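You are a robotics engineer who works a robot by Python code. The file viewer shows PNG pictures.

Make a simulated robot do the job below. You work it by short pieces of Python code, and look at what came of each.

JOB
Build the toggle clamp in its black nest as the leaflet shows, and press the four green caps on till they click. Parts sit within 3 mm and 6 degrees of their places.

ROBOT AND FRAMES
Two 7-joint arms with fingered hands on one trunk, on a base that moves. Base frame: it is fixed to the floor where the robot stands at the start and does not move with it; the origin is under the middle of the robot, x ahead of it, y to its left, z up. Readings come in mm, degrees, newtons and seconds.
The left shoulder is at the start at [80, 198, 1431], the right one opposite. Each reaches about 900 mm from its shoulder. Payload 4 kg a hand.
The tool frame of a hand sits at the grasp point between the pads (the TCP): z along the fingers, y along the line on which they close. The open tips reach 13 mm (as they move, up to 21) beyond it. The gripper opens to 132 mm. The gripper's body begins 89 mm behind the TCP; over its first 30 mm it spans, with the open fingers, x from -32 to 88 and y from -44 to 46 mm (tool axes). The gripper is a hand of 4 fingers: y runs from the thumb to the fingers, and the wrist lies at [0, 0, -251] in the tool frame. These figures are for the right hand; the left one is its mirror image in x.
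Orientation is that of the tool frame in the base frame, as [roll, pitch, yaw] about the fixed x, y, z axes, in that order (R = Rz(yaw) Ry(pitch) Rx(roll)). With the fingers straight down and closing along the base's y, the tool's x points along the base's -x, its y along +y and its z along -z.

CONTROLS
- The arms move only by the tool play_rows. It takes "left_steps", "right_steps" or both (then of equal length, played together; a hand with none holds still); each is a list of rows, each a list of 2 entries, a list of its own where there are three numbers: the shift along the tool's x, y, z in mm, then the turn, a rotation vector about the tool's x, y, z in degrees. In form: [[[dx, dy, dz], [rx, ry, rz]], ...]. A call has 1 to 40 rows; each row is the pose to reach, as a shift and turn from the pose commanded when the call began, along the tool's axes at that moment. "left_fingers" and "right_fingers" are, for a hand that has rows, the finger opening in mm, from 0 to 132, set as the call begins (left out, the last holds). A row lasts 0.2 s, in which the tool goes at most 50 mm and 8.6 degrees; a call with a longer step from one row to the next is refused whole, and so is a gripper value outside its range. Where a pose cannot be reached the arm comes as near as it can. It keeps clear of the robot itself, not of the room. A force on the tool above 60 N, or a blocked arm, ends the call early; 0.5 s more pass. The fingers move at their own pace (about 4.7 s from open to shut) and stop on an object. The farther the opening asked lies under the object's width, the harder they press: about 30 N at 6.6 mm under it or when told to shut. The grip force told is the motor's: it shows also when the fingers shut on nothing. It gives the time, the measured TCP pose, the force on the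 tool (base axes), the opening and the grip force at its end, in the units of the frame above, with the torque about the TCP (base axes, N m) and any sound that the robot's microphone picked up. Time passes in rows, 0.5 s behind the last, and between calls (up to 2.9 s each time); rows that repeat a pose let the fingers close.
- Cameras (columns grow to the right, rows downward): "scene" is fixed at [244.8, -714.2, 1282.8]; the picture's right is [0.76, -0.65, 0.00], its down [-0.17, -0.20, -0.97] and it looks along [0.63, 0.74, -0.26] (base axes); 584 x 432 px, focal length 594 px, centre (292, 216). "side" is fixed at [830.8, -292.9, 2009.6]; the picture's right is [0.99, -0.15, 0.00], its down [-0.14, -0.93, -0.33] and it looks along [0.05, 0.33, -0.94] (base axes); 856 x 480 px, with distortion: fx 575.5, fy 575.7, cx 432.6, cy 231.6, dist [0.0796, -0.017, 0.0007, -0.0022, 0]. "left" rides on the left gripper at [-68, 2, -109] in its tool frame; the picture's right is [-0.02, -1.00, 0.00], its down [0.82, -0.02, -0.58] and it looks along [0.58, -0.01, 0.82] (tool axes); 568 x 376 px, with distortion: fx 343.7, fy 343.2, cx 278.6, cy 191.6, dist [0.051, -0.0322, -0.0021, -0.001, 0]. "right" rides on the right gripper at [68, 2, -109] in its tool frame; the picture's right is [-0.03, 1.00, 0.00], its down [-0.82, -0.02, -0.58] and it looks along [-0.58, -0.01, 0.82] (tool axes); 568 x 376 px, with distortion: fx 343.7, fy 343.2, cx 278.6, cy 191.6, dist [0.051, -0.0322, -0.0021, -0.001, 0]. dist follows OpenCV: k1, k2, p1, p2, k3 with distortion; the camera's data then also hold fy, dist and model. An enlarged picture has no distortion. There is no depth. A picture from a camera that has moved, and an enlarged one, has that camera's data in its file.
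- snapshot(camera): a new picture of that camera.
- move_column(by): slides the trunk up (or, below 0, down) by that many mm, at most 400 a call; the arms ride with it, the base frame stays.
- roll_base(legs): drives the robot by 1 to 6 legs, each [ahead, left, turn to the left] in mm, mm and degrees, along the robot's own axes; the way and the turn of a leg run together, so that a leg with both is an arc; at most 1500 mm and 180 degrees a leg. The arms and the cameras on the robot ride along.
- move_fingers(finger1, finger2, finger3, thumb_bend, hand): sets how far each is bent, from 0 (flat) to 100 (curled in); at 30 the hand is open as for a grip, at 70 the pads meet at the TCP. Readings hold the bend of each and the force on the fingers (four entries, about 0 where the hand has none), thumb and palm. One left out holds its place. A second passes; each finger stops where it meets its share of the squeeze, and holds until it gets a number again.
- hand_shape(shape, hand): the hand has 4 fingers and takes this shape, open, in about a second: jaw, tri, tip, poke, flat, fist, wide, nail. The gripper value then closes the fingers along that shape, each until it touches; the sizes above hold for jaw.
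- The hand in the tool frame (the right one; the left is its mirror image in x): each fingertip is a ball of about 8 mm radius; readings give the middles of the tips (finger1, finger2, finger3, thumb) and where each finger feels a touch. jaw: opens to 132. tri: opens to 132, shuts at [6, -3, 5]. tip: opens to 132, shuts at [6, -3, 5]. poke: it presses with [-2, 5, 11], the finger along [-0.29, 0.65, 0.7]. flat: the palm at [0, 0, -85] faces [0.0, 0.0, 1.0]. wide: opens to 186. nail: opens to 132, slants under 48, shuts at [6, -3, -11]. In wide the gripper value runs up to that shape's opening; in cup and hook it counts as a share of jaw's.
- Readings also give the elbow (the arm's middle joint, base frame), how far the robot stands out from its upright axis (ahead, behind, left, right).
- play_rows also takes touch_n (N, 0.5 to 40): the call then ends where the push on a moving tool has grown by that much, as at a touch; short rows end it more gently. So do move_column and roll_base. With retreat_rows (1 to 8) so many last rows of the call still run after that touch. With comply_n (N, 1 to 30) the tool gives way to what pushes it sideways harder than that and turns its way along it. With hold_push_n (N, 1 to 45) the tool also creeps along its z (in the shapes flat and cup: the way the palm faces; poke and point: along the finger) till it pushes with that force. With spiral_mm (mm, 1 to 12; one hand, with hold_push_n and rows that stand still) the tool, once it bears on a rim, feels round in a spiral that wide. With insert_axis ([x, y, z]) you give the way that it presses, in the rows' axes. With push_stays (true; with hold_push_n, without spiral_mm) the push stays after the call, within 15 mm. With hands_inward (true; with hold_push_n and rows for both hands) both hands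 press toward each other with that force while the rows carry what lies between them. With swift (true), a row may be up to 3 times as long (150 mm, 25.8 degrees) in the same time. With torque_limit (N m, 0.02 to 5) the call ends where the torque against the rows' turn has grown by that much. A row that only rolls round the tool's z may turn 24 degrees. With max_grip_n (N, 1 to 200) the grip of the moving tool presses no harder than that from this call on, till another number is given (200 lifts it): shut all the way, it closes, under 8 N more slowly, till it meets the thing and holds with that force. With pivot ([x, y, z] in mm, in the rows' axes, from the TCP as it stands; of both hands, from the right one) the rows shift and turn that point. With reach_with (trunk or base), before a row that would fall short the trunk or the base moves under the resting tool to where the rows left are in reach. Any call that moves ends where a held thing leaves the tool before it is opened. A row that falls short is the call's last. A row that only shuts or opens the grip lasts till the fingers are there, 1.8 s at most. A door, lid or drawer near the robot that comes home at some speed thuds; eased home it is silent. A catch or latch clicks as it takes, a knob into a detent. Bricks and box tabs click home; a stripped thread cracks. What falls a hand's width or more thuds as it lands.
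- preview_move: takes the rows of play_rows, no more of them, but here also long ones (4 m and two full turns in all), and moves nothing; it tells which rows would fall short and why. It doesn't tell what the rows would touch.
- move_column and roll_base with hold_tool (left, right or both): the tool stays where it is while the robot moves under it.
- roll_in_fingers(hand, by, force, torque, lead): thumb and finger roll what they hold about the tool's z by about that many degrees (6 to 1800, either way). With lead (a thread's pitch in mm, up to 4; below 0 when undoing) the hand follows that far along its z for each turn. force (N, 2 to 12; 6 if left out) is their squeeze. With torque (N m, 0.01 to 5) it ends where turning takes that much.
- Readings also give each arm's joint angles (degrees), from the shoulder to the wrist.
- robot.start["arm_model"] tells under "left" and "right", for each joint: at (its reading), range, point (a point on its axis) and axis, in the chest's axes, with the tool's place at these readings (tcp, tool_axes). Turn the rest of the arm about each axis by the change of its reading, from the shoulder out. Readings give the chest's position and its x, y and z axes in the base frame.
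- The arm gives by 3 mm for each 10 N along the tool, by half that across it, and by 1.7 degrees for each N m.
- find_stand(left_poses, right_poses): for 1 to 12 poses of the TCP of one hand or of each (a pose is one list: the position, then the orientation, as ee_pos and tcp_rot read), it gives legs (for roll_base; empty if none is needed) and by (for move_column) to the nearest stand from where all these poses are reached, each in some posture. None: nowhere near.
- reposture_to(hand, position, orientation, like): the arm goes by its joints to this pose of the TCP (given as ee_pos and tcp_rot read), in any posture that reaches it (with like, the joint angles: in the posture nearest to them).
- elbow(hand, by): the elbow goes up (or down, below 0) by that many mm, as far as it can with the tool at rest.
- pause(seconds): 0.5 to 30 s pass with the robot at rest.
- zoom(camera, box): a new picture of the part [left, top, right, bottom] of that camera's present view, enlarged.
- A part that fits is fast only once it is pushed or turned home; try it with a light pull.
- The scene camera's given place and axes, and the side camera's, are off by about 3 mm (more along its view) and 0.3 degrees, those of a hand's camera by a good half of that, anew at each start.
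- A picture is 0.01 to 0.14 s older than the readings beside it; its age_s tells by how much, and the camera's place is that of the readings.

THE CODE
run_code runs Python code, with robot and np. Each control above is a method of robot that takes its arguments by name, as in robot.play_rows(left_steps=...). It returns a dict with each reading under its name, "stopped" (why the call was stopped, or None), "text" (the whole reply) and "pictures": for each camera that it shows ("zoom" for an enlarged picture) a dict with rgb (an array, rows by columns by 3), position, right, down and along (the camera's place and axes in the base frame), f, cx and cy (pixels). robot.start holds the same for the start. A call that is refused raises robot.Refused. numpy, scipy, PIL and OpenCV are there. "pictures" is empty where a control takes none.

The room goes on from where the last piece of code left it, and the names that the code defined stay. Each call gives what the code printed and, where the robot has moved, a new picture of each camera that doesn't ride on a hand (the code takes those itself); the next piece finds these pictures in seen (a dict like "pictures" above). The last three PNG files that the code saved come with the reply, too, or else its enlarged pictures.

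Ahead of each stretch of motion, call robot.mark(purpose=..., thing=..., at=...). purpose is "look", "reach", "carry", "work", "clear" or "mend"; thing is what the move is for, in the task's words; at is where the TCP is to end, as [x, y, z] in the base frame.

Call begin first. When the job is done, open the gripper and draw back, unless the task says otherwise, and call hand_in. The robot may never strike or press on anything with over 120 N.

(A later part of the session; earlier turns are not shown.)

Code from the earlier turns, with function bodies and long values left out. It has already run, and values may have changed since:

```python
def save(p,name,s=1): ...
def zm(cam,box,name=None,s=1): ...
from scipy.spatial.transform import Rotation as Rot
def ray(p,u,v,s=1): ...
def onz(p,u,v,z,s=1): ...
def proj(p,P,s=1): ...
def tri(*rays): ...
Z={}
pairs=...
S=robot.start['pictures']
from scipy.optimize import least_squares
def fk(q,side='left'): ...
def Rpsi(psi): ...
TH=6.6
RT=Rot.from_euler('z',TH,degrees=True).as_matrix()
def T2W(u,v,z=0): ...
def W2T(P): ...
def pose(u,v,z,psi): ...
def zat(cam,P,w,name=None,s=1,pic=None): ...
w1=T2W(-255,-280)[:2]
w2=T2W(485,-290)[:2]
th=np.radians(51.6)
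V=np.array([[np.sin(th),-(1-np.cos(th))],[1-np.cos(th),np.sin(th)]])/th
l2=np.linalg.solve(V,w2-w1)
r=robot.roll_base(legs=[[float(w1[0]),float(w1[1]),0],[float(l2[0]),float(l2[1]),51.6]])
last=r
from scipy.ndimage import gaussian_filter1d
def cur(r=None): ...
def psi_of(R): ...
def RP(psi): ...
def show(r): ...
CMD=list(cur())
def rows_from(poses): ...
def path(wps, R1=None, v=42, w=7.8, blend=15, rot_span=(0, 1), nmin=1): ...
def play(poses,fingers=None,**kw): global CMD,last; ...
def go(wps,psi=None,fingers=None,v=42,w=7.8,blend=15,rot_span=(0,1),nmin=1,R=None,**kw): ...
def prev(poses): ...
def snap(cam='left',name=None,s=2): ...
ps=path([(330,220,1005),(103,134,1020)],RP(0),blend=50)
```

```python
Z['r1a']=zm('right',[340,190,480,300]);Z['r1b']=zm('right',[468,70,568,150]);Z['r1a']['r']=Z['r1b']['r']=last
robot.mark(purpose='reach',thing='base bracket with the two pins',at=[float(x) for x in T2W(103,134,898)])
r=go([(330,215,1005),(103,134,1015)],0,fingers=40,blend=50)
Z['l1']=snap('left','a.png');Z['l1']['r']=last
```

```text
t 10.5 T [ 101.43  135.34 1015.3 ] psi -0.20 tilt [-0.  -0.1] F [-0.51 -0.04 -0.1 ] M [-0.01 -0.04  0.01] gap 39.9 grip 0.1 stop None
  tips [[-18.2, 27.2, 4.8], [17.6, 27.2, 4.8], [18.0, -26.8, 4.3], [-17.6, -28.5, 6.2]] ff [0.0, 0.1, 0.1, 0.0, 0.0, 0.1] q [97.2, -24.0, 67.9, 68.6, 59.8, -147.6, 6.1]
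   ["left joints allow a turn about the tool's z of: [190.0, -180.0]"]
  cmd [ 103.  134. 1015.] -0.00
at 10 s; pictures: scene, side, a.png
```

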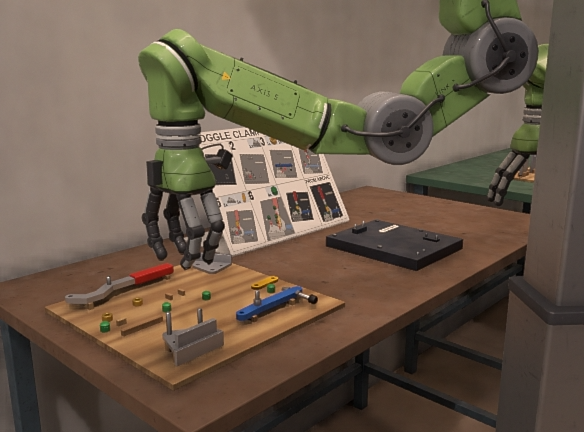

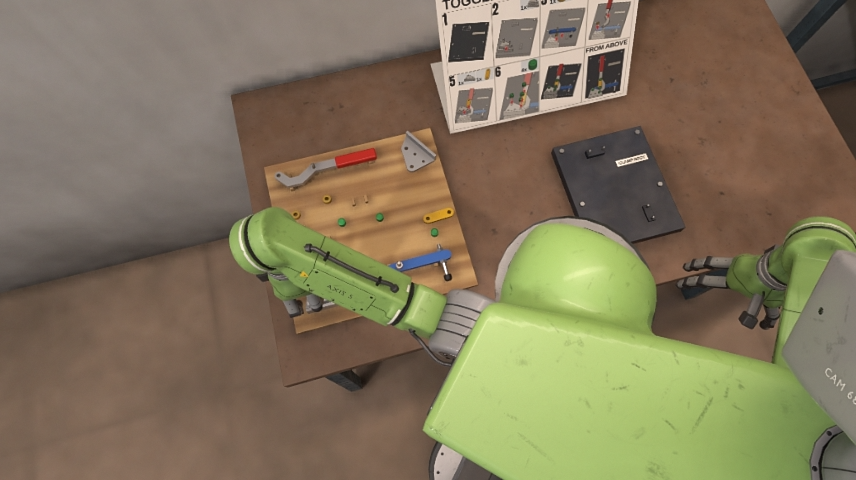

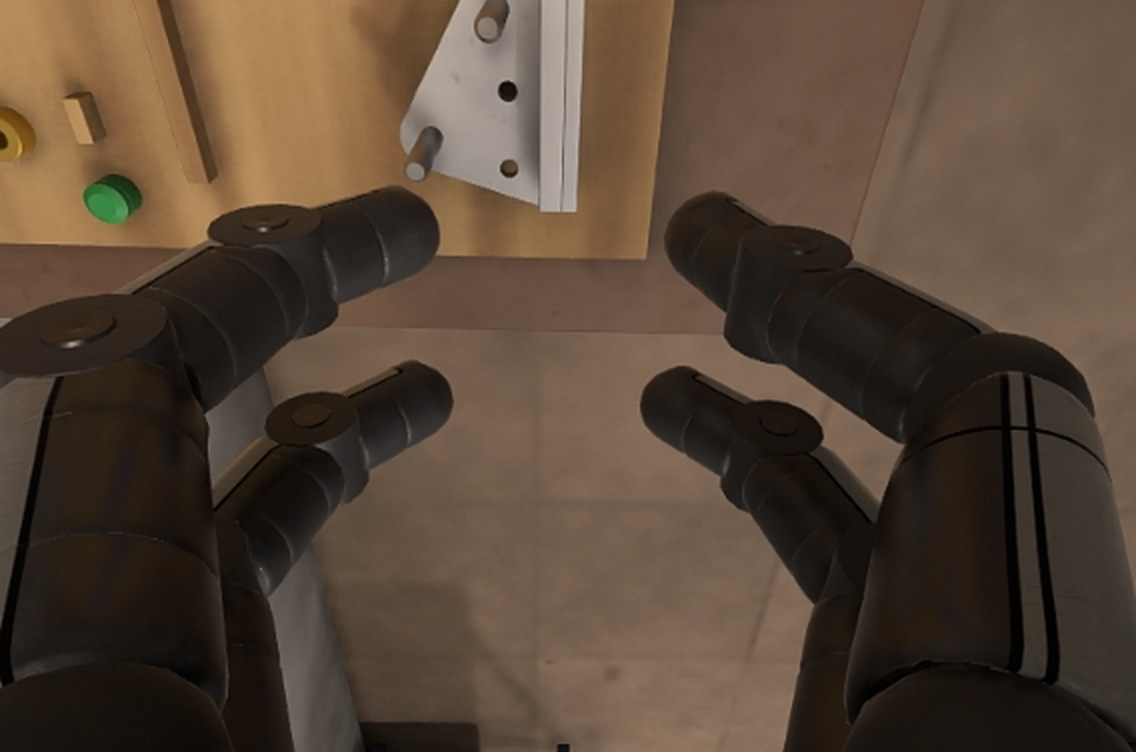

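```python
def tool_on(p,u,v,axis,val,s=2):
    o,d=ray(p,u,v,s);pp,R=cur(p['r']);o=R.T@(o-pp);d=R.T@d
    return o+d*(val-o[axis])/d[axis]
p=Z['l1']
for n,uv,x in [('dip1',(265,223),-28),('pip1',(75,333),-29),('dip2',(311,418),8),('dipT',(796,248),-28),('dip3',(778,426),8),('t1',(394,232),-18),('t2',(414,400),18),('t3',(680,405),18),('tT',(711,236),-18)]: print(n,tool_on(p,*uv,0,x))
pp,R=cur(last);print(R.T@(p['position']-pp),[R.T@p[k] for k in('right','down','along')])
print(proj(p,pp+np.array(last['left_fingertips'])@R.T,2))
def zl(key,box,name=None,cam='left',s=2):
    Z[key]=zm(cam,box,name,s);Z[key]['r']=last;return Z[key]
zl('l1a',[160,0,360,135],'a.png');zl('l1b',[0,10,170,125],'b.png')
zl('s1',[120,170,260,275],'c.png','scene');
```

```text
dip1 [-28.    45.09  -9.39]
pip1 [-29.   53.4 -43.6]
dip2 [  8.    44.24 -11.12]
dipT [-28.   -34.5  -12.77]
dip3 [  8.   -40.32 -10.11]
t1 [-18.    31.17  12.2 ]
t2 [18.   30.19  8.32]
t3 [ 18.   -26.44   8.91]
tT [-18.   -28.33  14.67]
[ -70.07    1.91 -108.7 ] [array([-0.03, -1.  ,  0.  ]), array([ 0.82, -0.03, -0.58]), array([ 0.58, -0.01,  0.82])]
[[408.35 248.43]
 [425.4  408.95]
 [684.87 418.37]
 [719.9  257.09]]
at 10 s; pictures: a.png, b.png, c.png
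```

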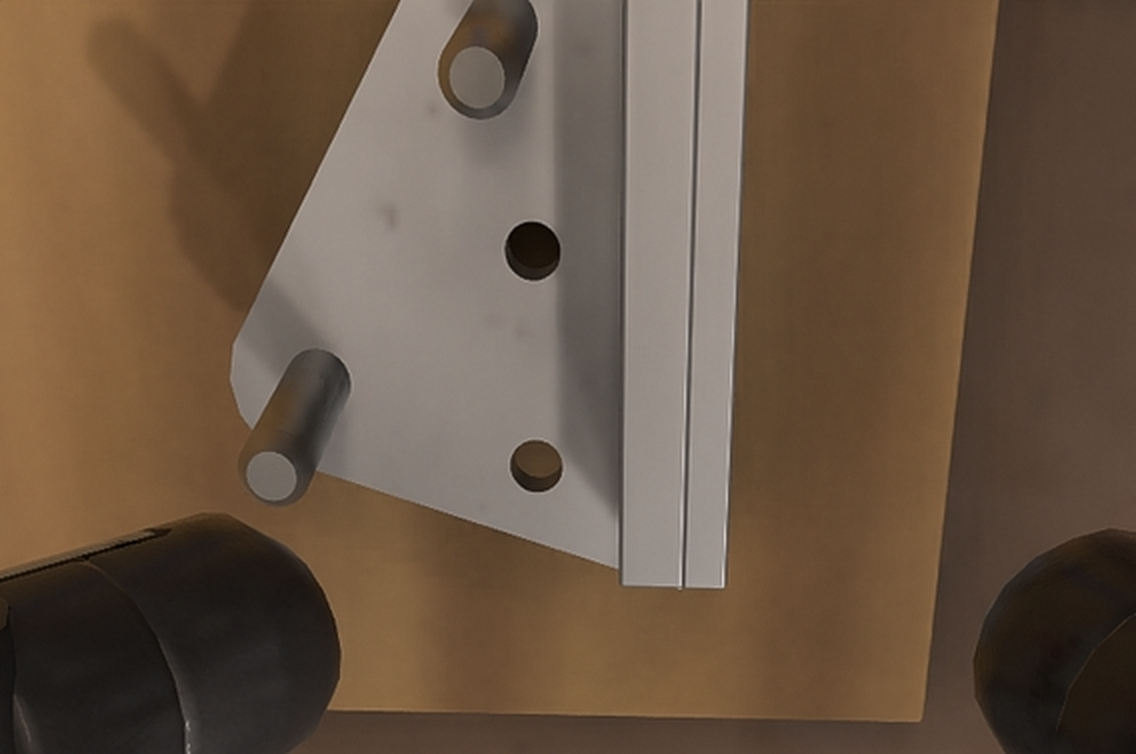

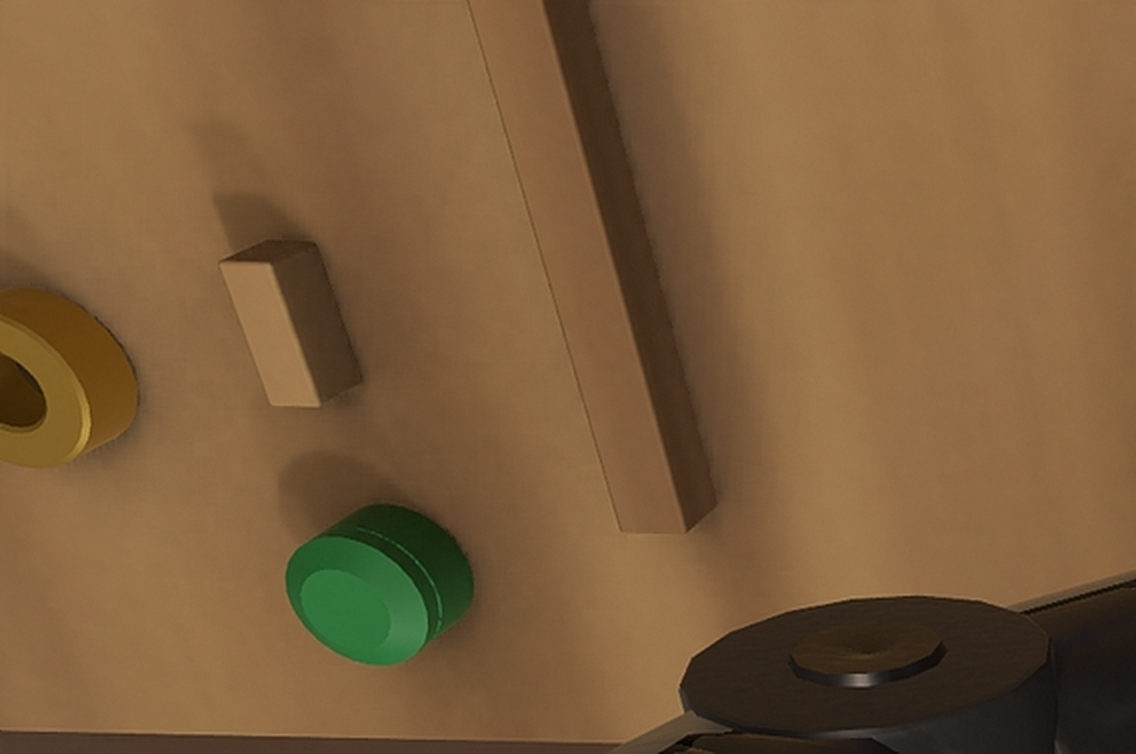

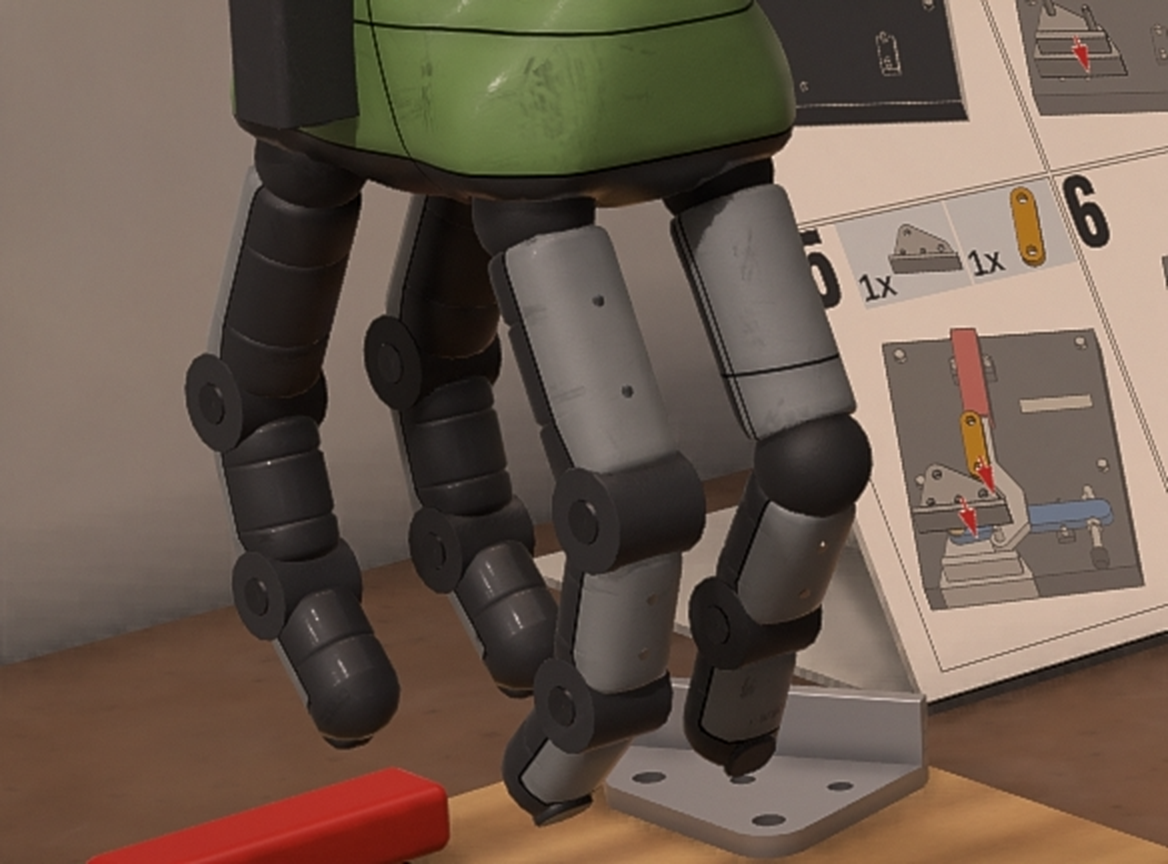

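```python
rr=robot.snapshot(camera='left');print(rr.keys(),rr['text'])
def camM(p): return np.array([p['right'],p['down'],p['along']]).T
for p,r_ in [(S['left'],robot.start),(Z['l1'],last),(Z['l1a'],last),(rr['pictures']['left'],last)]:
    pp,R=cur(r_);print(p['position'],R.T@(p['position']-pp),np.round(R.T@camM(p),4).T.tolist())
zl('l1f',[140,70,420,256],'a.png')
```

```text
dict_keys(['stopped', 'text', 'taken', 'pictures']) taken
[ 409.7  308.4 1111. ] [ -68.1     1.47 -108.9 ] [[-0.0232, -0.9997, 0.0007], [0.8162, -0.0193, -0.5773], [0.5772, -0.0128, 0.8165]]
[ 714.6   -3.  1124. ] [ -70.07    1.91 -108.7 ] [[-0.029, -0.9996, 0.0032], [0.8157, -0.0255, -0.578], [0.5778, -0.0141, 0.816]]
[ 714.6   -3.  1124. ] [ -70.07    1.91 -108.7 ] [[-0.029, -0.9996, 0.0032], [0.8157, -0.0255, -0.578], [0.5778, -0.0141, 0.816]]
[ 714.6   -3.  1124. ] [ -70.07    1.91 -108.7 ] [[-0.029, -0.9996, 0.0032], [0.8157, -0.0255, -0.578], [0.5778, -0.0141, 0.816]]
at 10 s; pictures: a.png
```

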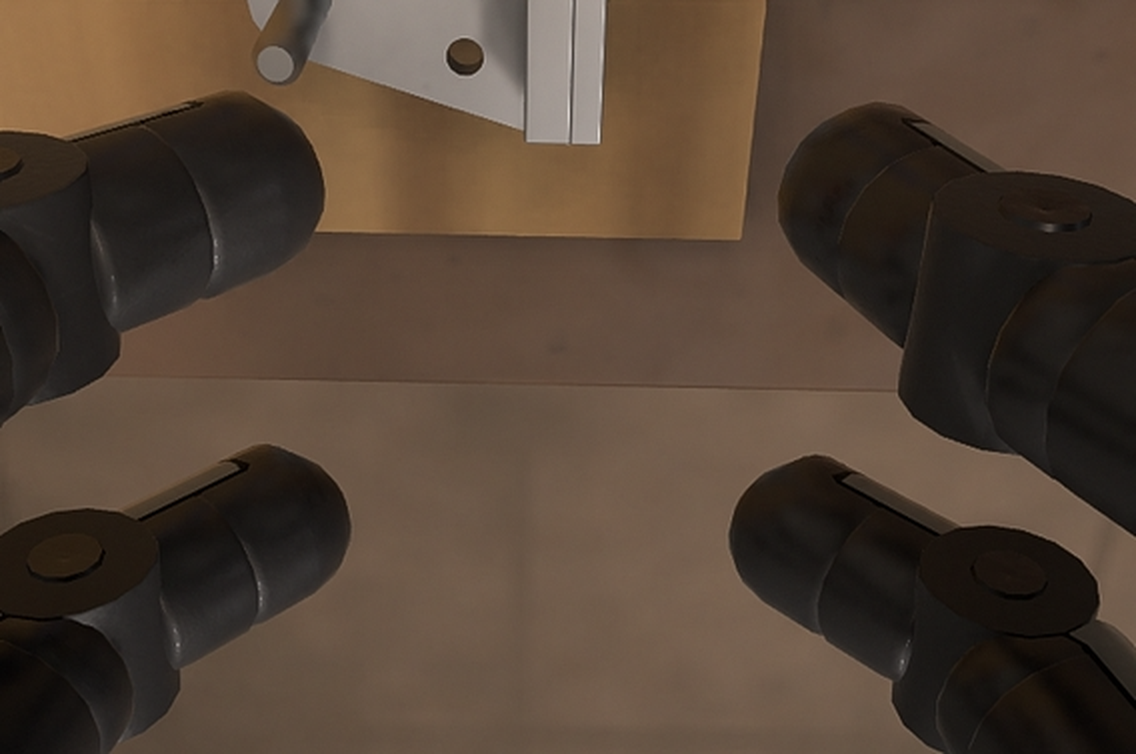

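```python
from scipy.ndimage import map_coordinates,gaussian_filter
def orth(M): U,_,Vt=np.linalg.svd(M);return U@Vt
pp,R=cur(robot.start);TC=R.T@(S['left']['position']-pp);RC=orth(R.T@camM(S['left']))
def tcp_of(p): R=orth(camM(p))@RC.T;return p['position']-R@TC,R
pp,R=tcp_of(Z['l1']);print(W2T(pp),psi_of(R),np.degrees(R[:,2]@RT))
def ball(p,pts,s=2):
    D=np.array([ray(p,*q,s)[1] for q in pts]);n=np.linalg.lstsq(D,np.ones(len(D)),rcond=None)[0];c=1/np.linalg.norm(n);return n*c,np.sqrt(1-c*c)
OUT=[[(232,92),(268,101),(300,128),(320,165),(325,195),(315,235),(285,263)],[(265,445),(305,458),(335,483),(351,520),(345,555),(318,587)],[(815,456),(780,463),(745,492),(729,535),(738,575),(765,603)],[(880,102),(840,112),(800,148),(779,195),(788,240),(810,267)]]
TIPOBS=[]
for o,t in zip(OUT,last['left_fingertips']):
    d,sn=ball(Z['l1f'],o);d=R.T@d;L=np.linalg.norm(np.array(t)-TC);print(t,TC+d*L,'r',sn*L);TIPOBS.append((np.array(t),RC.T@d))
OBS=[]
def ob(name,key,u,v,s=None,sig=0.25):
    OBS.append((name,key,u,v,s or (1.5 if key[0]=='t' else 2),sig))
for k,(a,b) in pairs.items():
    if k[0]!='n' or k in('n_bl','nh1','nh2'): ob(k,*a);ob(k,*b)
for k,a,b in [('np1',(491,517),(415,503)),('np2',(568,483),(519.5,475)),('na1',(594,286),(799,200)),('na2',(720,314),(843.5,304)),('n_fl',(485,614),(306,615)),('n_fr',(1039,358),(1125,398)),('boltR',(531,241),(903,10)),('boltL',(34,438),(215,186))]:
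    ob(k,'s_n1',*a);ob(k,'t_n1',*b)
ob('nh1','t_n2',541,328);ob('nh2','t_n2',663,298)
for k,uv in {'pinA':(713,521),'pinB':(571,652),'rib_fl':(440,410),'rib_bl':(481,407),'rib_fr':(443,621),'rib_br':(480,620),'fl_fl':(387,293),'bh1':(518,334),'bh2':(517,415.5),'armhole':(566,692)}.items(): ob(k,'r0_base',*uv)
for k,uv in {'pinA':(271,476),'pinB':(476.5,77),'bh1':(536,466),'bh2':(532.5,251),'rib_fl':(680,586),'rib_bl':(622,585),'fl_fl':(726,588)}.items(): ob(k,'l1a',*uv,sig=0.15)
ob('bh1','t_base',401.5,422.5);ob('bh2','t_base',568,379)
ob('cap1','l1b',345,610);ob('cap1','t_up',182,609);ob('cap1','s_hand',438,694)
ob('blk1','l1b',220,262);ob('blk1','s_hand',630,647);ob('blk1','t_up',281,582,sig=.5)
ob('bar1','l1b',687,532);ob('bar1','s_hand',614,780);ob('bar1','t_up',227,700,sig=.5)
ob('cap2','s_hand',1031,509);ob('cap2','t_up',481,557);ob('cap3','s_plate',656,593);ob('cap3','t_arm',294,127);ob('cap4','s_arm',539,285);ob('cap4','t_arm',764,259)
save(Z['r1a'],'a.png',2);save(Z['r1b'],'b.png',2)
```

```text
[ 103.32  135.66 1015.16] 0.13356675454265154 [ -0.05   0.05 -57.3 ]
[-18.2, 27.2, 4.8] [-19.22  28.96   4.83] r 7.888215121855427
[17.6, 27.2, 4.8] [17.18 29.26  4.63] r 8.030966271803951
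[18.0, -26.8, 4.3] [ 17.52 -25.88   4.89] r 8.268193273811978
[-17.6, -28.5, 6.2] [-18.54 -27.21   6.94] r 8.161778847319713
at 10 s; pictures: a.png, b.png
```

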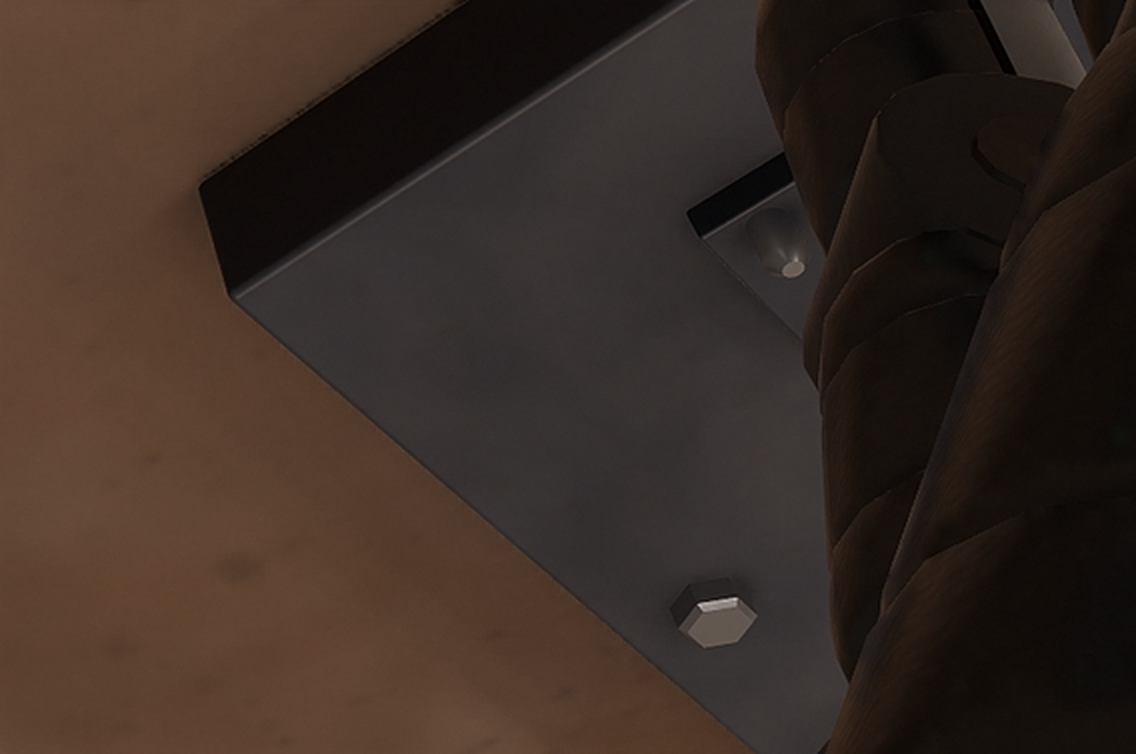

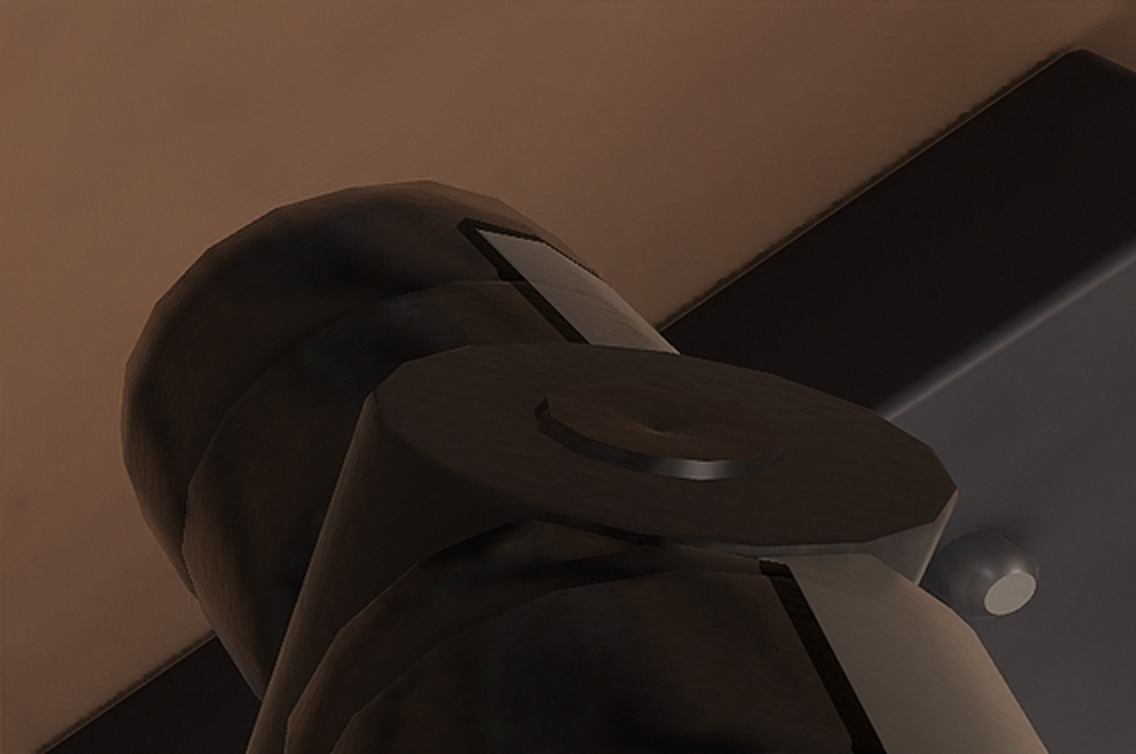

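```python
ob('n_fr','r1a',231,296);ob('na2','r1a',792.5,269);ob('boltR','r1a',716,628);ob('np2','r1b',1010,593)
LEV=[['pinA','pinB'],['rib_fl','rib_fr','rib_bl','rib_br'],['fl_fl','fl_fr','bh1','bh2'],['link1','link2'],['sp1','sp2'],['plA','plB','pl3','pl4'],['n_fl','n_fr','n_bl'],['np1','np2'],['na1','na2'],['nh1','nh2'],['cap1','cap2','cap3','cap4'],['boltL','boltR']]
CAL={c:np.zeros(6) for c in 'stlr'};PN={};PT={}
def pid(key): return (key[0],)+tuple(np.round(Z[key]['position'],1))
def BA(verbose=True):
    names=sorted({o[0] for o in OBS});ni={n:i for i,n in enumerate(names)}
    ps=sorted({pid(o[1]) for o in OBS if o[1][0] in 'lr'});pi={p:i for i,p in enumerate(ps)}
    ci=np.array(['stlr'.index(o[1][0]) for o in OBS]);qi=np.array([pi.get(pid(o[1]),len(ps)) for o in OBS]);xi=np.array([ni[o[0]] for o in OBS]);sg=np.array([o[5] for o in OBS])
    RY=[ray(Z[o[1]],o[2],o[3],o[4]) for o in OBS];Ms=np.array([orth(camM(Z[o[1]])) for o in OBS]);Os=np.array([x[0] for x in RY]);Dc=np.einsum('nji,nj->ni',Ms,np.array([x[1] for x in RY]))
    e1=np.cross(Dc,[0,1,0]);e1/=np.linalg.norm(e1,axis=1)[:,None];e2=np.cross(Dc,e1)
    X0=np.array([tri(*[RY[j] for j in np.where(xi==i)[0]])[0] for i in range(len(names))])
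    pr=np.array([[3,3,6,.3,.3,.3]]*2+[[1.5,1.5,3,.17,.17,.17]]*2);pn=np.array([.25,.25,.25,.06,.06,.06])
    def un(x): return x[:24].reshape(4,6),np.r_[x[24:24+6*len(ps)].reshape(-1,6),np.zeros((1,6))],X0+x[24+6*len(ps):].reshape(-1,3)
    def res(x,full=False):
        C,Q,X=un(x);c=C[ci]+Q[qi]
        Y=Rot.from_rotvec(-c[:,3:],degrees=True).apply(np.einsum('nji,nj->ni',Ms,X[xi]-Os)-c[:,:3])
        e=np.stack([(Y*e1).sum(1),(Y*e2).sum(1)],1)
        if full: return e
        o=[(e/sg[:,None]).ravel(),(C/pr).ravel(),(Q/pn).ravel()]
        for g in LEV:
            z=X[[ni[n] for n in g if n in ni],2];o.append((z-z.mean())/0.1)
        for t,d in TIPOBS:
            y=Rot.from_rotvec(-C[2,3:],degrees=True).apply(RC.T@(t-TC)-C[2,:3]);o.append(np.cross(y,d)/0.35)
        return np.concatenate(o)
    s=least_squares(res,np.zeros(24+6*len(ps)+3*len(names)));C,Q,X=un(s.x)
    for i,c in enumerate('stlr'): CAL[c]=C[i]
    for p_ in ps: PN[p_]=Q[pi[p_]]
    for n in names: PT[n]=W2T(X[ni[n]])
    e=np.linalg.norm(res(s.x,True),axis=1)
    print('rms',np.sqrt((e**2).mean()),[(o[0],o[1],round(x,2)) for o,x in zip(OBS,e) if x>0.45])
    if verbose:
        sd=np.sqrt(np.diag(np.linalg.inv(s.jac.T@s.jac)));print(C);print('sd left',sd[12:18]);print(Q[:-1])
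def cal(key):
    p=dict(Z[key]);c=CAL[key[0]]+PN.get(pid(key),0);M=orth(camM(p));p['position']=p['position']+M@c[:3];M=M@Rot.from_rotvec(c[3:],degrees=True).as_matrix();p['right'],p['down'],p['along']=M.T;return p
def at(key,u,v,z,s=None): return W2T(onz(cal(key),u,v,z,s or (1.5 if key[0]=='t' else 2)))
BA()
for n,v in PT.items(): print(n,v)
```

```text
rms 0.8580119912818827 [('pinA', 's_base', np.float64(0.79)), ('pinA', 't_base', np.float64(0.46)), ('pinB', 's_base', np.float64(0.86)), ('rib_fr', 's_base', np.float64(0.46)), ('fl_fl', 's_base', np.float64(0.94)), ('n_bl', 's_nest', np.float64(0.75)), ('nh1', 't_nest', np.float64(0.53)), ('np1', 's_n1', np.float64(1.64)), ('np1', 't_n1', np.float64(0.59)), ('np2', 's_n1', np.float64(0.87)), ('np2', 't_n1', np.float64(3.75)), ('na1', 's_n1', np.float64(1.04)), ('na2', 's_n1', np.float64(1.02)), ('na2', 't_n1', np.float64(2.56)), ('n_fl', 's_n1', np.float64(0.57)), ('n_fr', 's_n1', np.float64(0.79)), ('n_fr', 't_n1', np.float64(1.05)), ('boltR', 's_n1', np.float64(1.37)), ('boltR', 't_n1', np.float64(1.13)), ('pinA', 'r0_base', np.float64(1.98)), ('pinB', 'r0_base', np.float64(0.82)), ('rib_fr', 'r0_base', np.float64(0.6)), ('rib_br', 'r0_base', np.float64(0.46)), ('fl_fl', 'r0_base', np.float64(0.94)), ('bh1', 'r0_base', np.float64(0.53)), ('cap1', 's_hand', np.float64(0.49)), ('bar1', 'l1b', np.float64(0.5)), ('bar1', 't_up', np.float64(1.88)), ('cap4', 's_arm', np.float64(0.61)), ('n_fr', 'r1a', np.float64(2.27)), ('na2', 'r1a', np.float64(2.56)), ('boltR', 'r1a', np.float64(1.69)), ('np2', 'r1b', np.float64(3.31))]
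[[ -6.09   3.99  10.96   0.05   0.49  -0.05]
 [-18.77   2.76   4.46   0.29   0.92  -0.07]
 [  2.29   1.15   0.74   0.18  -0.28   0.27]
 [  5.52   3.74  24.04  -1.54   0.41   0.22]]
sd left [0.34 0.38 0.65 0.14 0.12 0.1 ]
[[ 0.3  -0.01 -0.15  0.03 -0.    0.04]
 [ 0.03  0.45 -0.63 -0.25  0.04  0.08]
 [ 0.12 -0.34  0.79  0.05  0.01 -0.05]]
armhole [234.89 164.82 873.77]
armpin [274.01 168.07 899.27]
bar1 [ 76.87 267.37 862.15]
bh1 [ 91.13 150.66 879.07]
bh2 [116.73 150.65 879.06]
blk1 [106.36 309.6  862.81]
boltL [682.15 199.54 876.73]
boltR [859.   199.2  876.63]
cap1 [ 68.79 306.57 868.25]
cap2 [181.93 297.9  868.29]
cap3 [261.38 287.99 868.35]
cap4 [364.16 224.46 868.41]
fl_fl [ 75.42 126.47 878.95]
fl_fr [161.79 126.03 879.02]
hhole [ 76.05 430.97 875.47]
hpin [151.21 430.42 890.82]
link1 [359.23 258.7  860.78]
link2 [406.86 261.19 860.82]
n_bl [668.54 342.41 872.03]
n_fl [666.71  94.97 872.05]
n_fr [871.34  95.74 872.29]
na1 [809.81 157.58 886.26]
na2 [812.48 131.03 886.  ]
nh1 [733.34 305.   896.55]
nh2 [764.95 304.89 896.59]
np1 [697.29 112.15 879.58]
np2 [719.72 110.71 880.  ]
pinA [100.43 177.15 913.24]
pinB [139.96 153.67 913.27]
pl3 [371.78 412.85 860.94]
pl4 [385.3  390.88 860.95]
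plA [357.33 385.19 860.92]
plB [356.76 431.24 860.94]
rib_bl [ 83.01 139.61 898.18]
rib_br [153.9  139.85 898.19]
rib_fl [ 83.04 132.6  898.17]
rib_fr [153.82 132.86 898.15]
sp1 [ 91.81 339.39 863.45]
sp2 [162.52 358.12 863.5 ]
at 10 s; pictures: none, as the robot has not moved
```

```python
OBS=[o for o in OBS if (o[0],o[1]) not in [('np2','r1b'),('bar1','t_up')]];ob('np1','r1b',1010,593)
BA()
for n,v in PT.items(): print(n,v)
```

```text
rms 0.15360110332443913 []
[[ 0.41  3.46  6.64 -0.22  0.05  0.12]
 [-2.94 -0.53  4.43  0.1   0.07 -0.17]
 [ 1.46  0.54  2.22 -0.03  0.02  0.09]
 [ 0.11  1.45 -2.32 -0.12  0.15 -0.06]]
sd left [0.34 0.37 0.65 0.14 0.12 0.1 ]
[[ 0.03  0.03  0.03 -0.01  0.    0.  ]
 [ 0.04  0.08 -0.09 -0.04  0.03  0.01]
 [-0.04 -0.04  0.07  0.03 -0.01 -0.02]]
armhole [232.95 165.73 868.64]
armpin [272.61 169.3  894.25]
bar1 [ 73.31 268.04 858.22]
bh1 [ 88.3  151.04 874.35]
bh2 [114.26 151.1  874.35]
blk1 [102.91 311.25 858.52]
boltL [680.62 202.16 870.14]
boltR [855.6  202.3  870.16]
cap1 [ 64.96 308.23 863.63]
cap2 [178.82 299.51 863.6 ]
cap3 [258.64 289.62 863.62]
cap4 [362.06 225.91 863.63]
fl_fl [ 72.64 126.26 874.33]
fl_fr [159.85 126.53 874.36]
hhole [ 71.45 432.94 871.7 ]
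hpin [147.25 432.69 886.64]
link1 [357.11 260.73 855.1 ]
link2 [404.79 263.29 855.11]
n_bl [666.85 346.18 864.08]
n_fl [666.73  97.75 864.09]
n_fr [870.27  98.12 864.1 ]
na1 [807.77 160.21 879.87]
na2 [807.87 133.07 879.86]
nh1 [731.63 308.31 889.2 ]
nh2 [763.08 308.21 889.23]
np1 [697.95 115.55 870.16]
np2 [724.05 115.62 870.16]
pinA [ 98.13 177.98 909.84]
pinB [138.16 154.18 909.87]
pl3 [368.59 415.6  855.41]
pl4 [382.28 393.51 855.42]
plA [354.3  387.8  855.39]
plB [353.42 434.09 855.42]
rib_bl [ 80.58 139.67 894.42]
rib_br [151.95 139.9  894.43]
rib_fl [ 80.66 132.52 894.42]
rib_fr [151.88 132.72 894.4 ]
sp1 [ 87.8  340.9  859.31]
sp2 [158.76 359.78 859.33]
at 10 s; pictures: none, as the robot has not moved
```

```python
pp,R=tcp_of(Z['l1'])
for nm,x0,a,b in [('dip2',17.8,('l1f',65,553),(257,596)),('dip3',18,('l1f',1010,572),(561,707)),('dipT',-17.8,('l1f',1046,209),(714,625))]:
    f=lambda w:np.r_[proj(cal(a[0]),pp+R@[x0-w[0],w[1],w[2]],2)[0]-a[1:],proj(cal('s1'),pp+R@[x0+w[0],w[1],w[2]],2)[0]-b]
    s=least_squares(f,[10,0,0]);print(nm,s.x,s.fun)
r=robot.move_column(by=-80);last=r;show(r);CMD[0]=CMD[0]+[0,0,-80]
def look(key,name='a.png'):
    Z[key]=snap('left',name);Z[key]['r']=last;pp,R=tcp_of(Z[key]);print('tcp',W2T(pp),'psi %.2f'%psi_of(R),'tilt',np.degrees(R[:,2]@RT)[:2],'cmd',W2T(CMD[0]));return W2T(pp)
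look('l2');zl('l2a',[120,20,400,206],'b.png');print(r['trunk travel left (down, up)'])
```

```text
dip2 [  8.3   42.09 -10.01] [-2.24 -6.25 10.49 -7.15]
dip3 [  8.06 -41.53  -9.73] [-1.75 -7.1   8.83 -9.66]
dipT [  7.86 -35.9  -13.  ] [-1.69 -3.91  8.08 -5.35]
t 12.0 T [101.36 135.65 935.6 ] psi -0.10 tilt [-0.1 -0.1] F [-0.74 -0.32  0.9 ] M [-0.02  0.    0.  ] gap 39.9 grip 0.0 stop None
  tips [[-18.2, 27.2, 4.8], [17.6, 27.2, 4.8], [18.0, -26.8, 4.3], [-17.6, -28.5, 6.2]] ff [0.0, 0.1, 0.0, 0.0, 0.0, 0.1] q [97.1, -23.8, 67.5, 68.8, 59.7, -147.5, 6.2]
tcp [102.52 136.06 935.22] psi 0.15 tilt [-0.18 -0.03] cmd [103. 134. 935.]
[-760.0, 80.0]
at 12 s; pictures: scene, side, a.png, b.png
```

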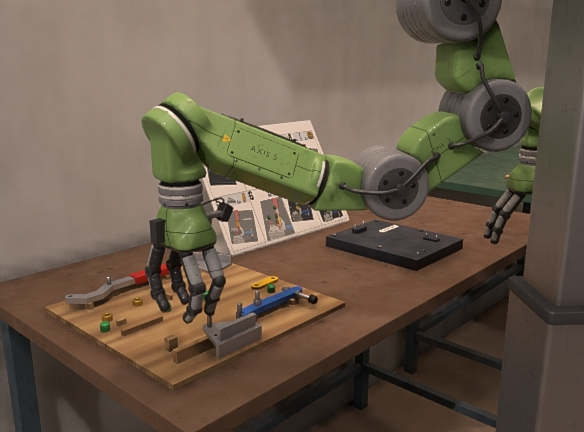

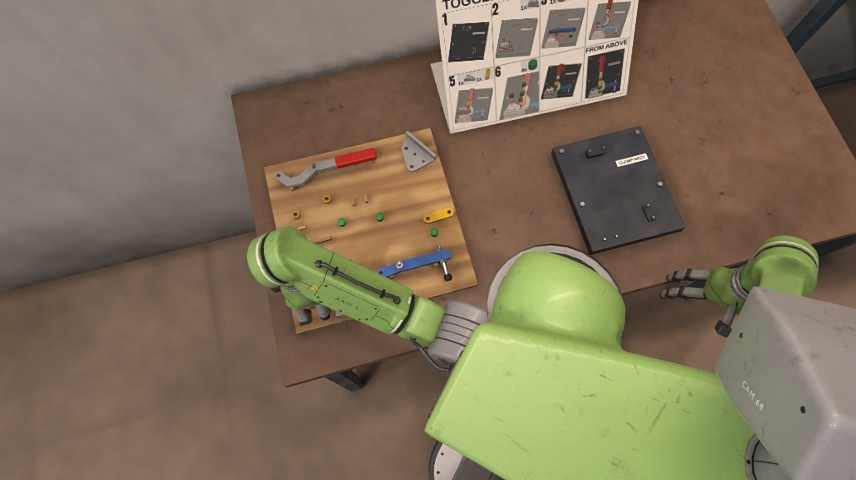

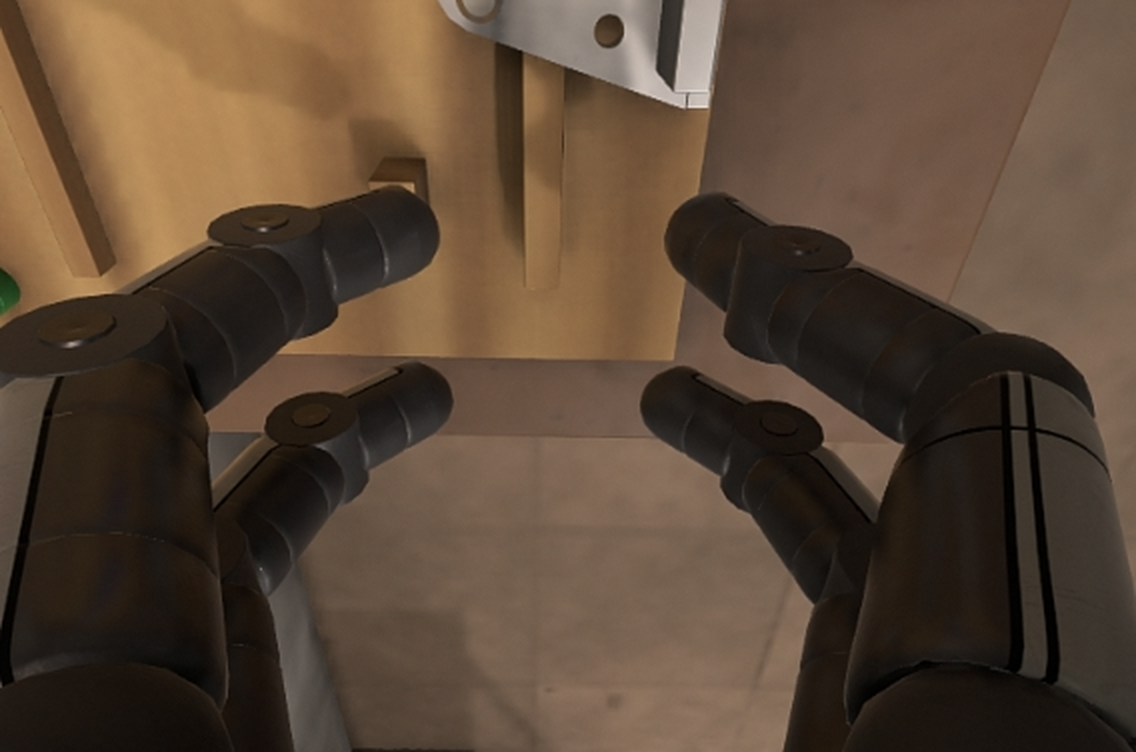

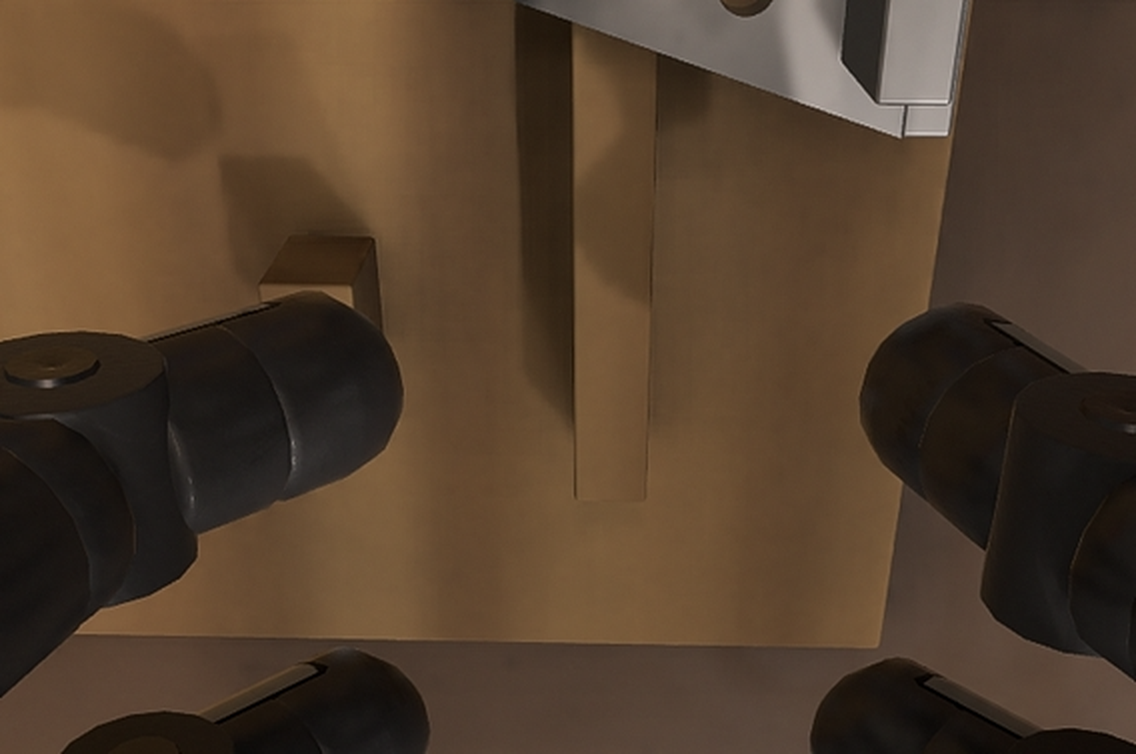

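```python
print(last['text'])
zl('s2',[175,295,275,370],'a.png','scene')
zl('t2',[270,250,412,330],'b.png','side',1.5)
zl('l2b',[200,0,380,120],'c.png');
```

```text
time: 12.0
left_ee_pos: [645.1, -12.6, 935.6]
left_tcp_rot: [-179.9, -0.1, -173.5]
left_contact_force: [-0.7, -0.4, 0.9]
left_torque: [-0.02, 0.0, 0.0]
left_finger_gap: 39.9
left_grasp_force: 0.0
left_shape: jaw
left_bend: [58.0, 58.0, 58.0, 58.0]
left_finger forces: [0.0, 0.1, 0.0, 0.0, 0.0, 0.1]
left_fingertips: [[-18.2, 27.2, 4.8], [17.6, 27.2, 4.8], [18.0, -26.8, 4.3], [-17.6, -28.5, 6.2]]
left_joint angles: [97.1, -23.8, 67.5, 68.8, 59.7, -147.5, 6.2]
left_elbow: [901.1, -162.0, 1102.2]
right_ee_pos: [1378.2, -135.6, 923.0]
right_tcp_rot: [-179.9, 0.1, -126.7]
right_contact_force: [0.4, -0.1, -0.1]
right_torque: [-0.03, 0.03, -0.01]
right_finger_gap: 131.9
right_grasp_force: 0.0
right_shape: jaw
right_bend: [30.0, 30.0, 30.0, 30.0]
right_finger forces: [0.1, 0.1, 0.0, 0.0, 0.1, 0.0]
right_fingertips: [[18.2, 74.8, 5.1], [-17.5, 73.4, 4.9], [-18.4, -73.4, 4.8], [18.3, -73.7, 4.8]]
right_joint angles: [-19.3, -33.2, 61.7, 85.7, 63.1, -151.6, -7.7]
right_elbow: [1289.2, -417.0, 1082.9]
trunk travel left (down, up): [-760.0, 80.0]
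robot x, y, heading: [1077.0, -381.9, 53.0]
stands out: [427.0, 275.0, 631.0, 297.0]
chest position: [1076.0, -377.2, 1353.8]
chest axes: [[0.6003, 0.7998, -0.0006], [-0.7998, 0.6003, -0.001], [-0.0004, 0.0011, 1.0]]
at 12 s; pictures: a.png, b.png, c.png
```

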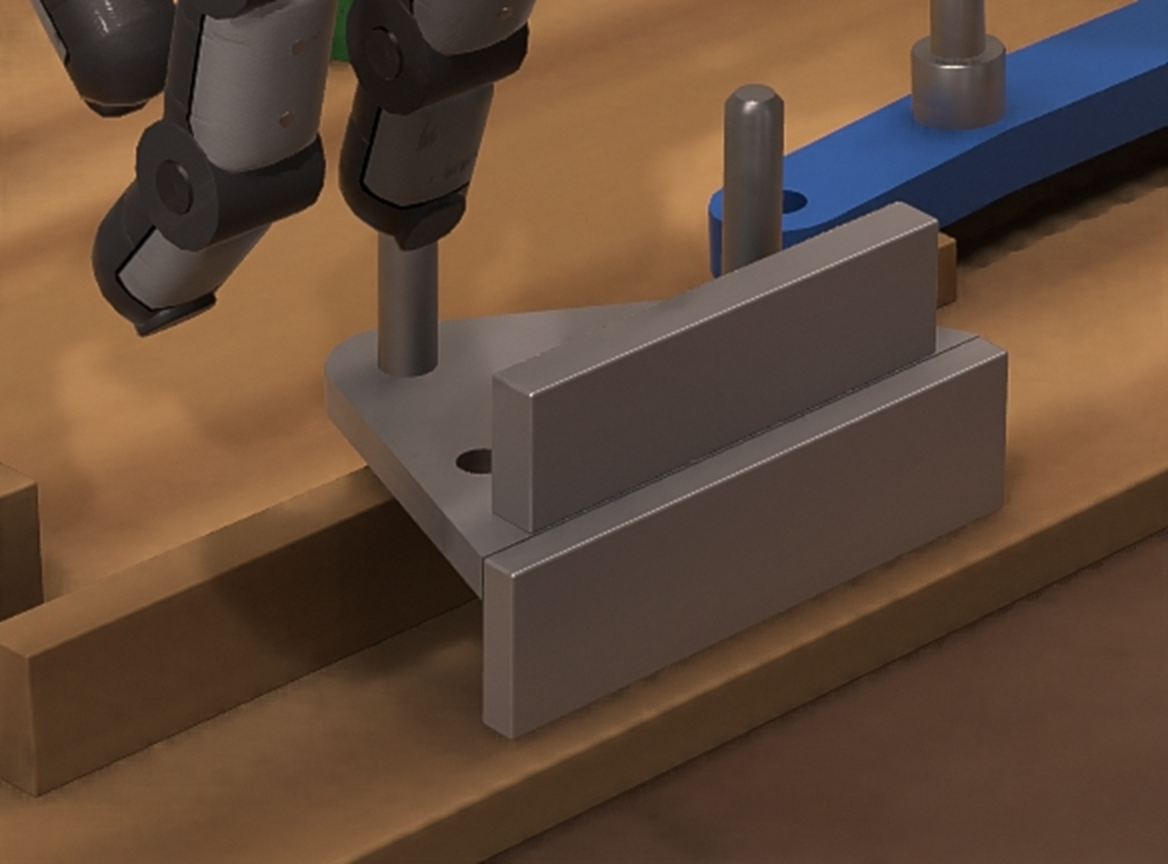

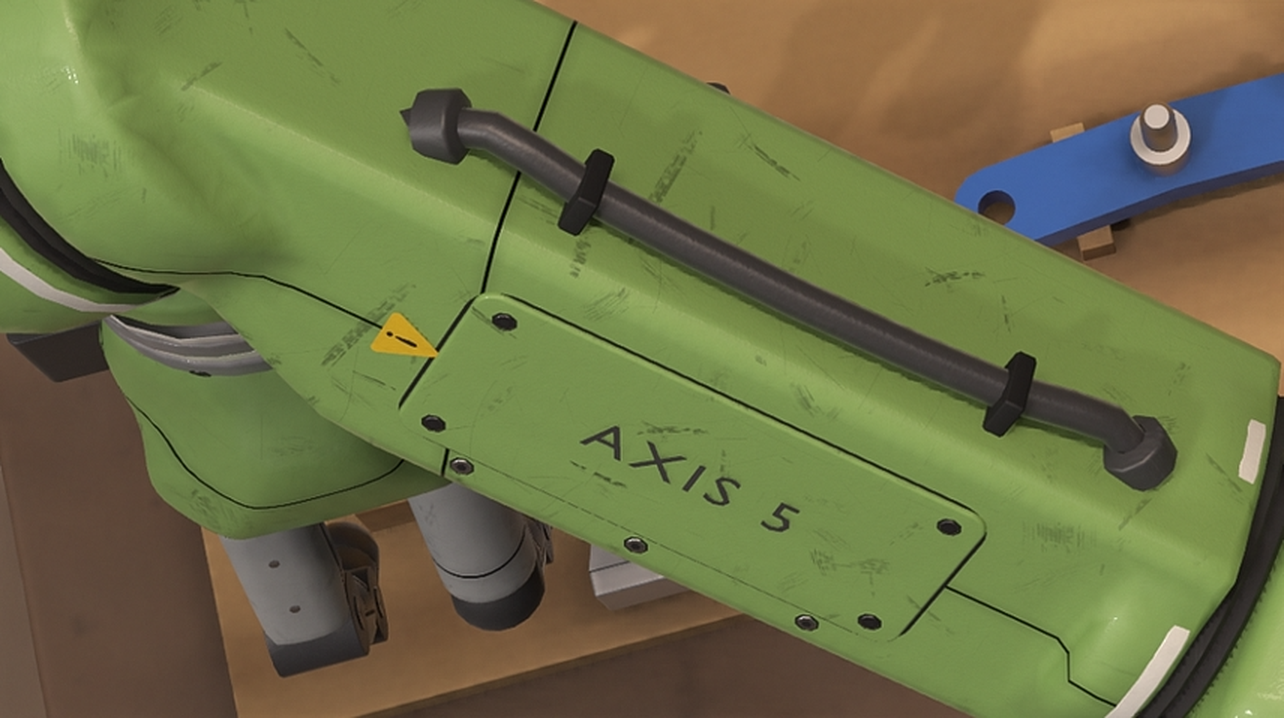

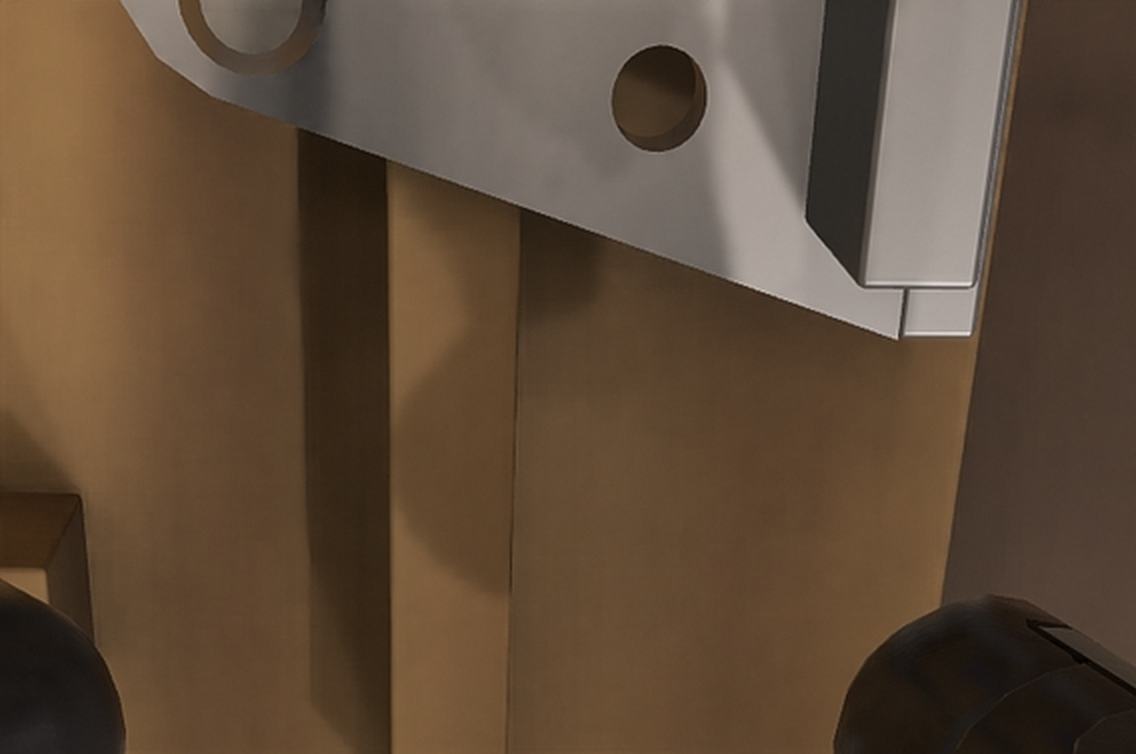

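```python
M0={k:v.copy() for k,v in PT.items()}
def rayT(key,u,v,s=None):
    o,d=ray(cal(key),u,v,s or (1.5 if key[0]=='t' else 2));return W2T(o),d@RT
def rigid(obs,ref,model=None,x0=None,pri=None):
    model=model or M0;rs=[rayT(*o[1:]) for o in obs];P=np.array([model[o[0]] for o in obs])-ref
    def f(x,pr=True):
        X=Rot.from_rotvec(x[3:],degrees=True).apply(P)+x[:3]
        e=np.concatenate([np.cross(X[i]-o,d) for i,(o,d) in enumerate(rs)])
        return np.r_[e,pri(x)] if pri and pr else e
    s=least_squares(f,np.r_[ref,0,0,0] if x0 is None else x0);print('pose',s.x,'res',np.linalg.norm(f(s.x,False).reshape(-1,3),axis=1))
    Rm=Rot.from_rotvec(s.x[3:],degrees=True).as_matrix()
    return (lambda q:Rm@(np.array(q)-ref)+s.x[:3]),Rm
G=np.array([103.0,136.2,889.0])
Tb,Rb=rigid([('pinB','s2',754,92),('rib_fl','s2',530,394),('rib_fr','s2',937,217),('rib_bl','s2',492,376),('rib_br','s2',900,201),('fl_fl','s2',513,576),('fl_fr','s2',1007,349),('bh1','l2b',659,98),('rib_fl','l2b',977,288),('rib_bl','l2b',860,287),('fl_fl','l2b',972,336),('fl_fl','t2',594,594)],G)
print(Tb(G),Tb(M0['pinA']),Tb(M0['pinB']))
```

```text
pose [158.33 108.83 888.12   4.14  -0.13  -0.09] res [0.3  0.02 0.24 0.35 0.19 0.2  0.12 0.64 0.68 0.37 0.53 1.86]
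[158.33 108.83 888.12] [153.47 149.   911.91] [193.48 125.19 910.31]
at 12 s; pictures: none, as the robot has not moved
```

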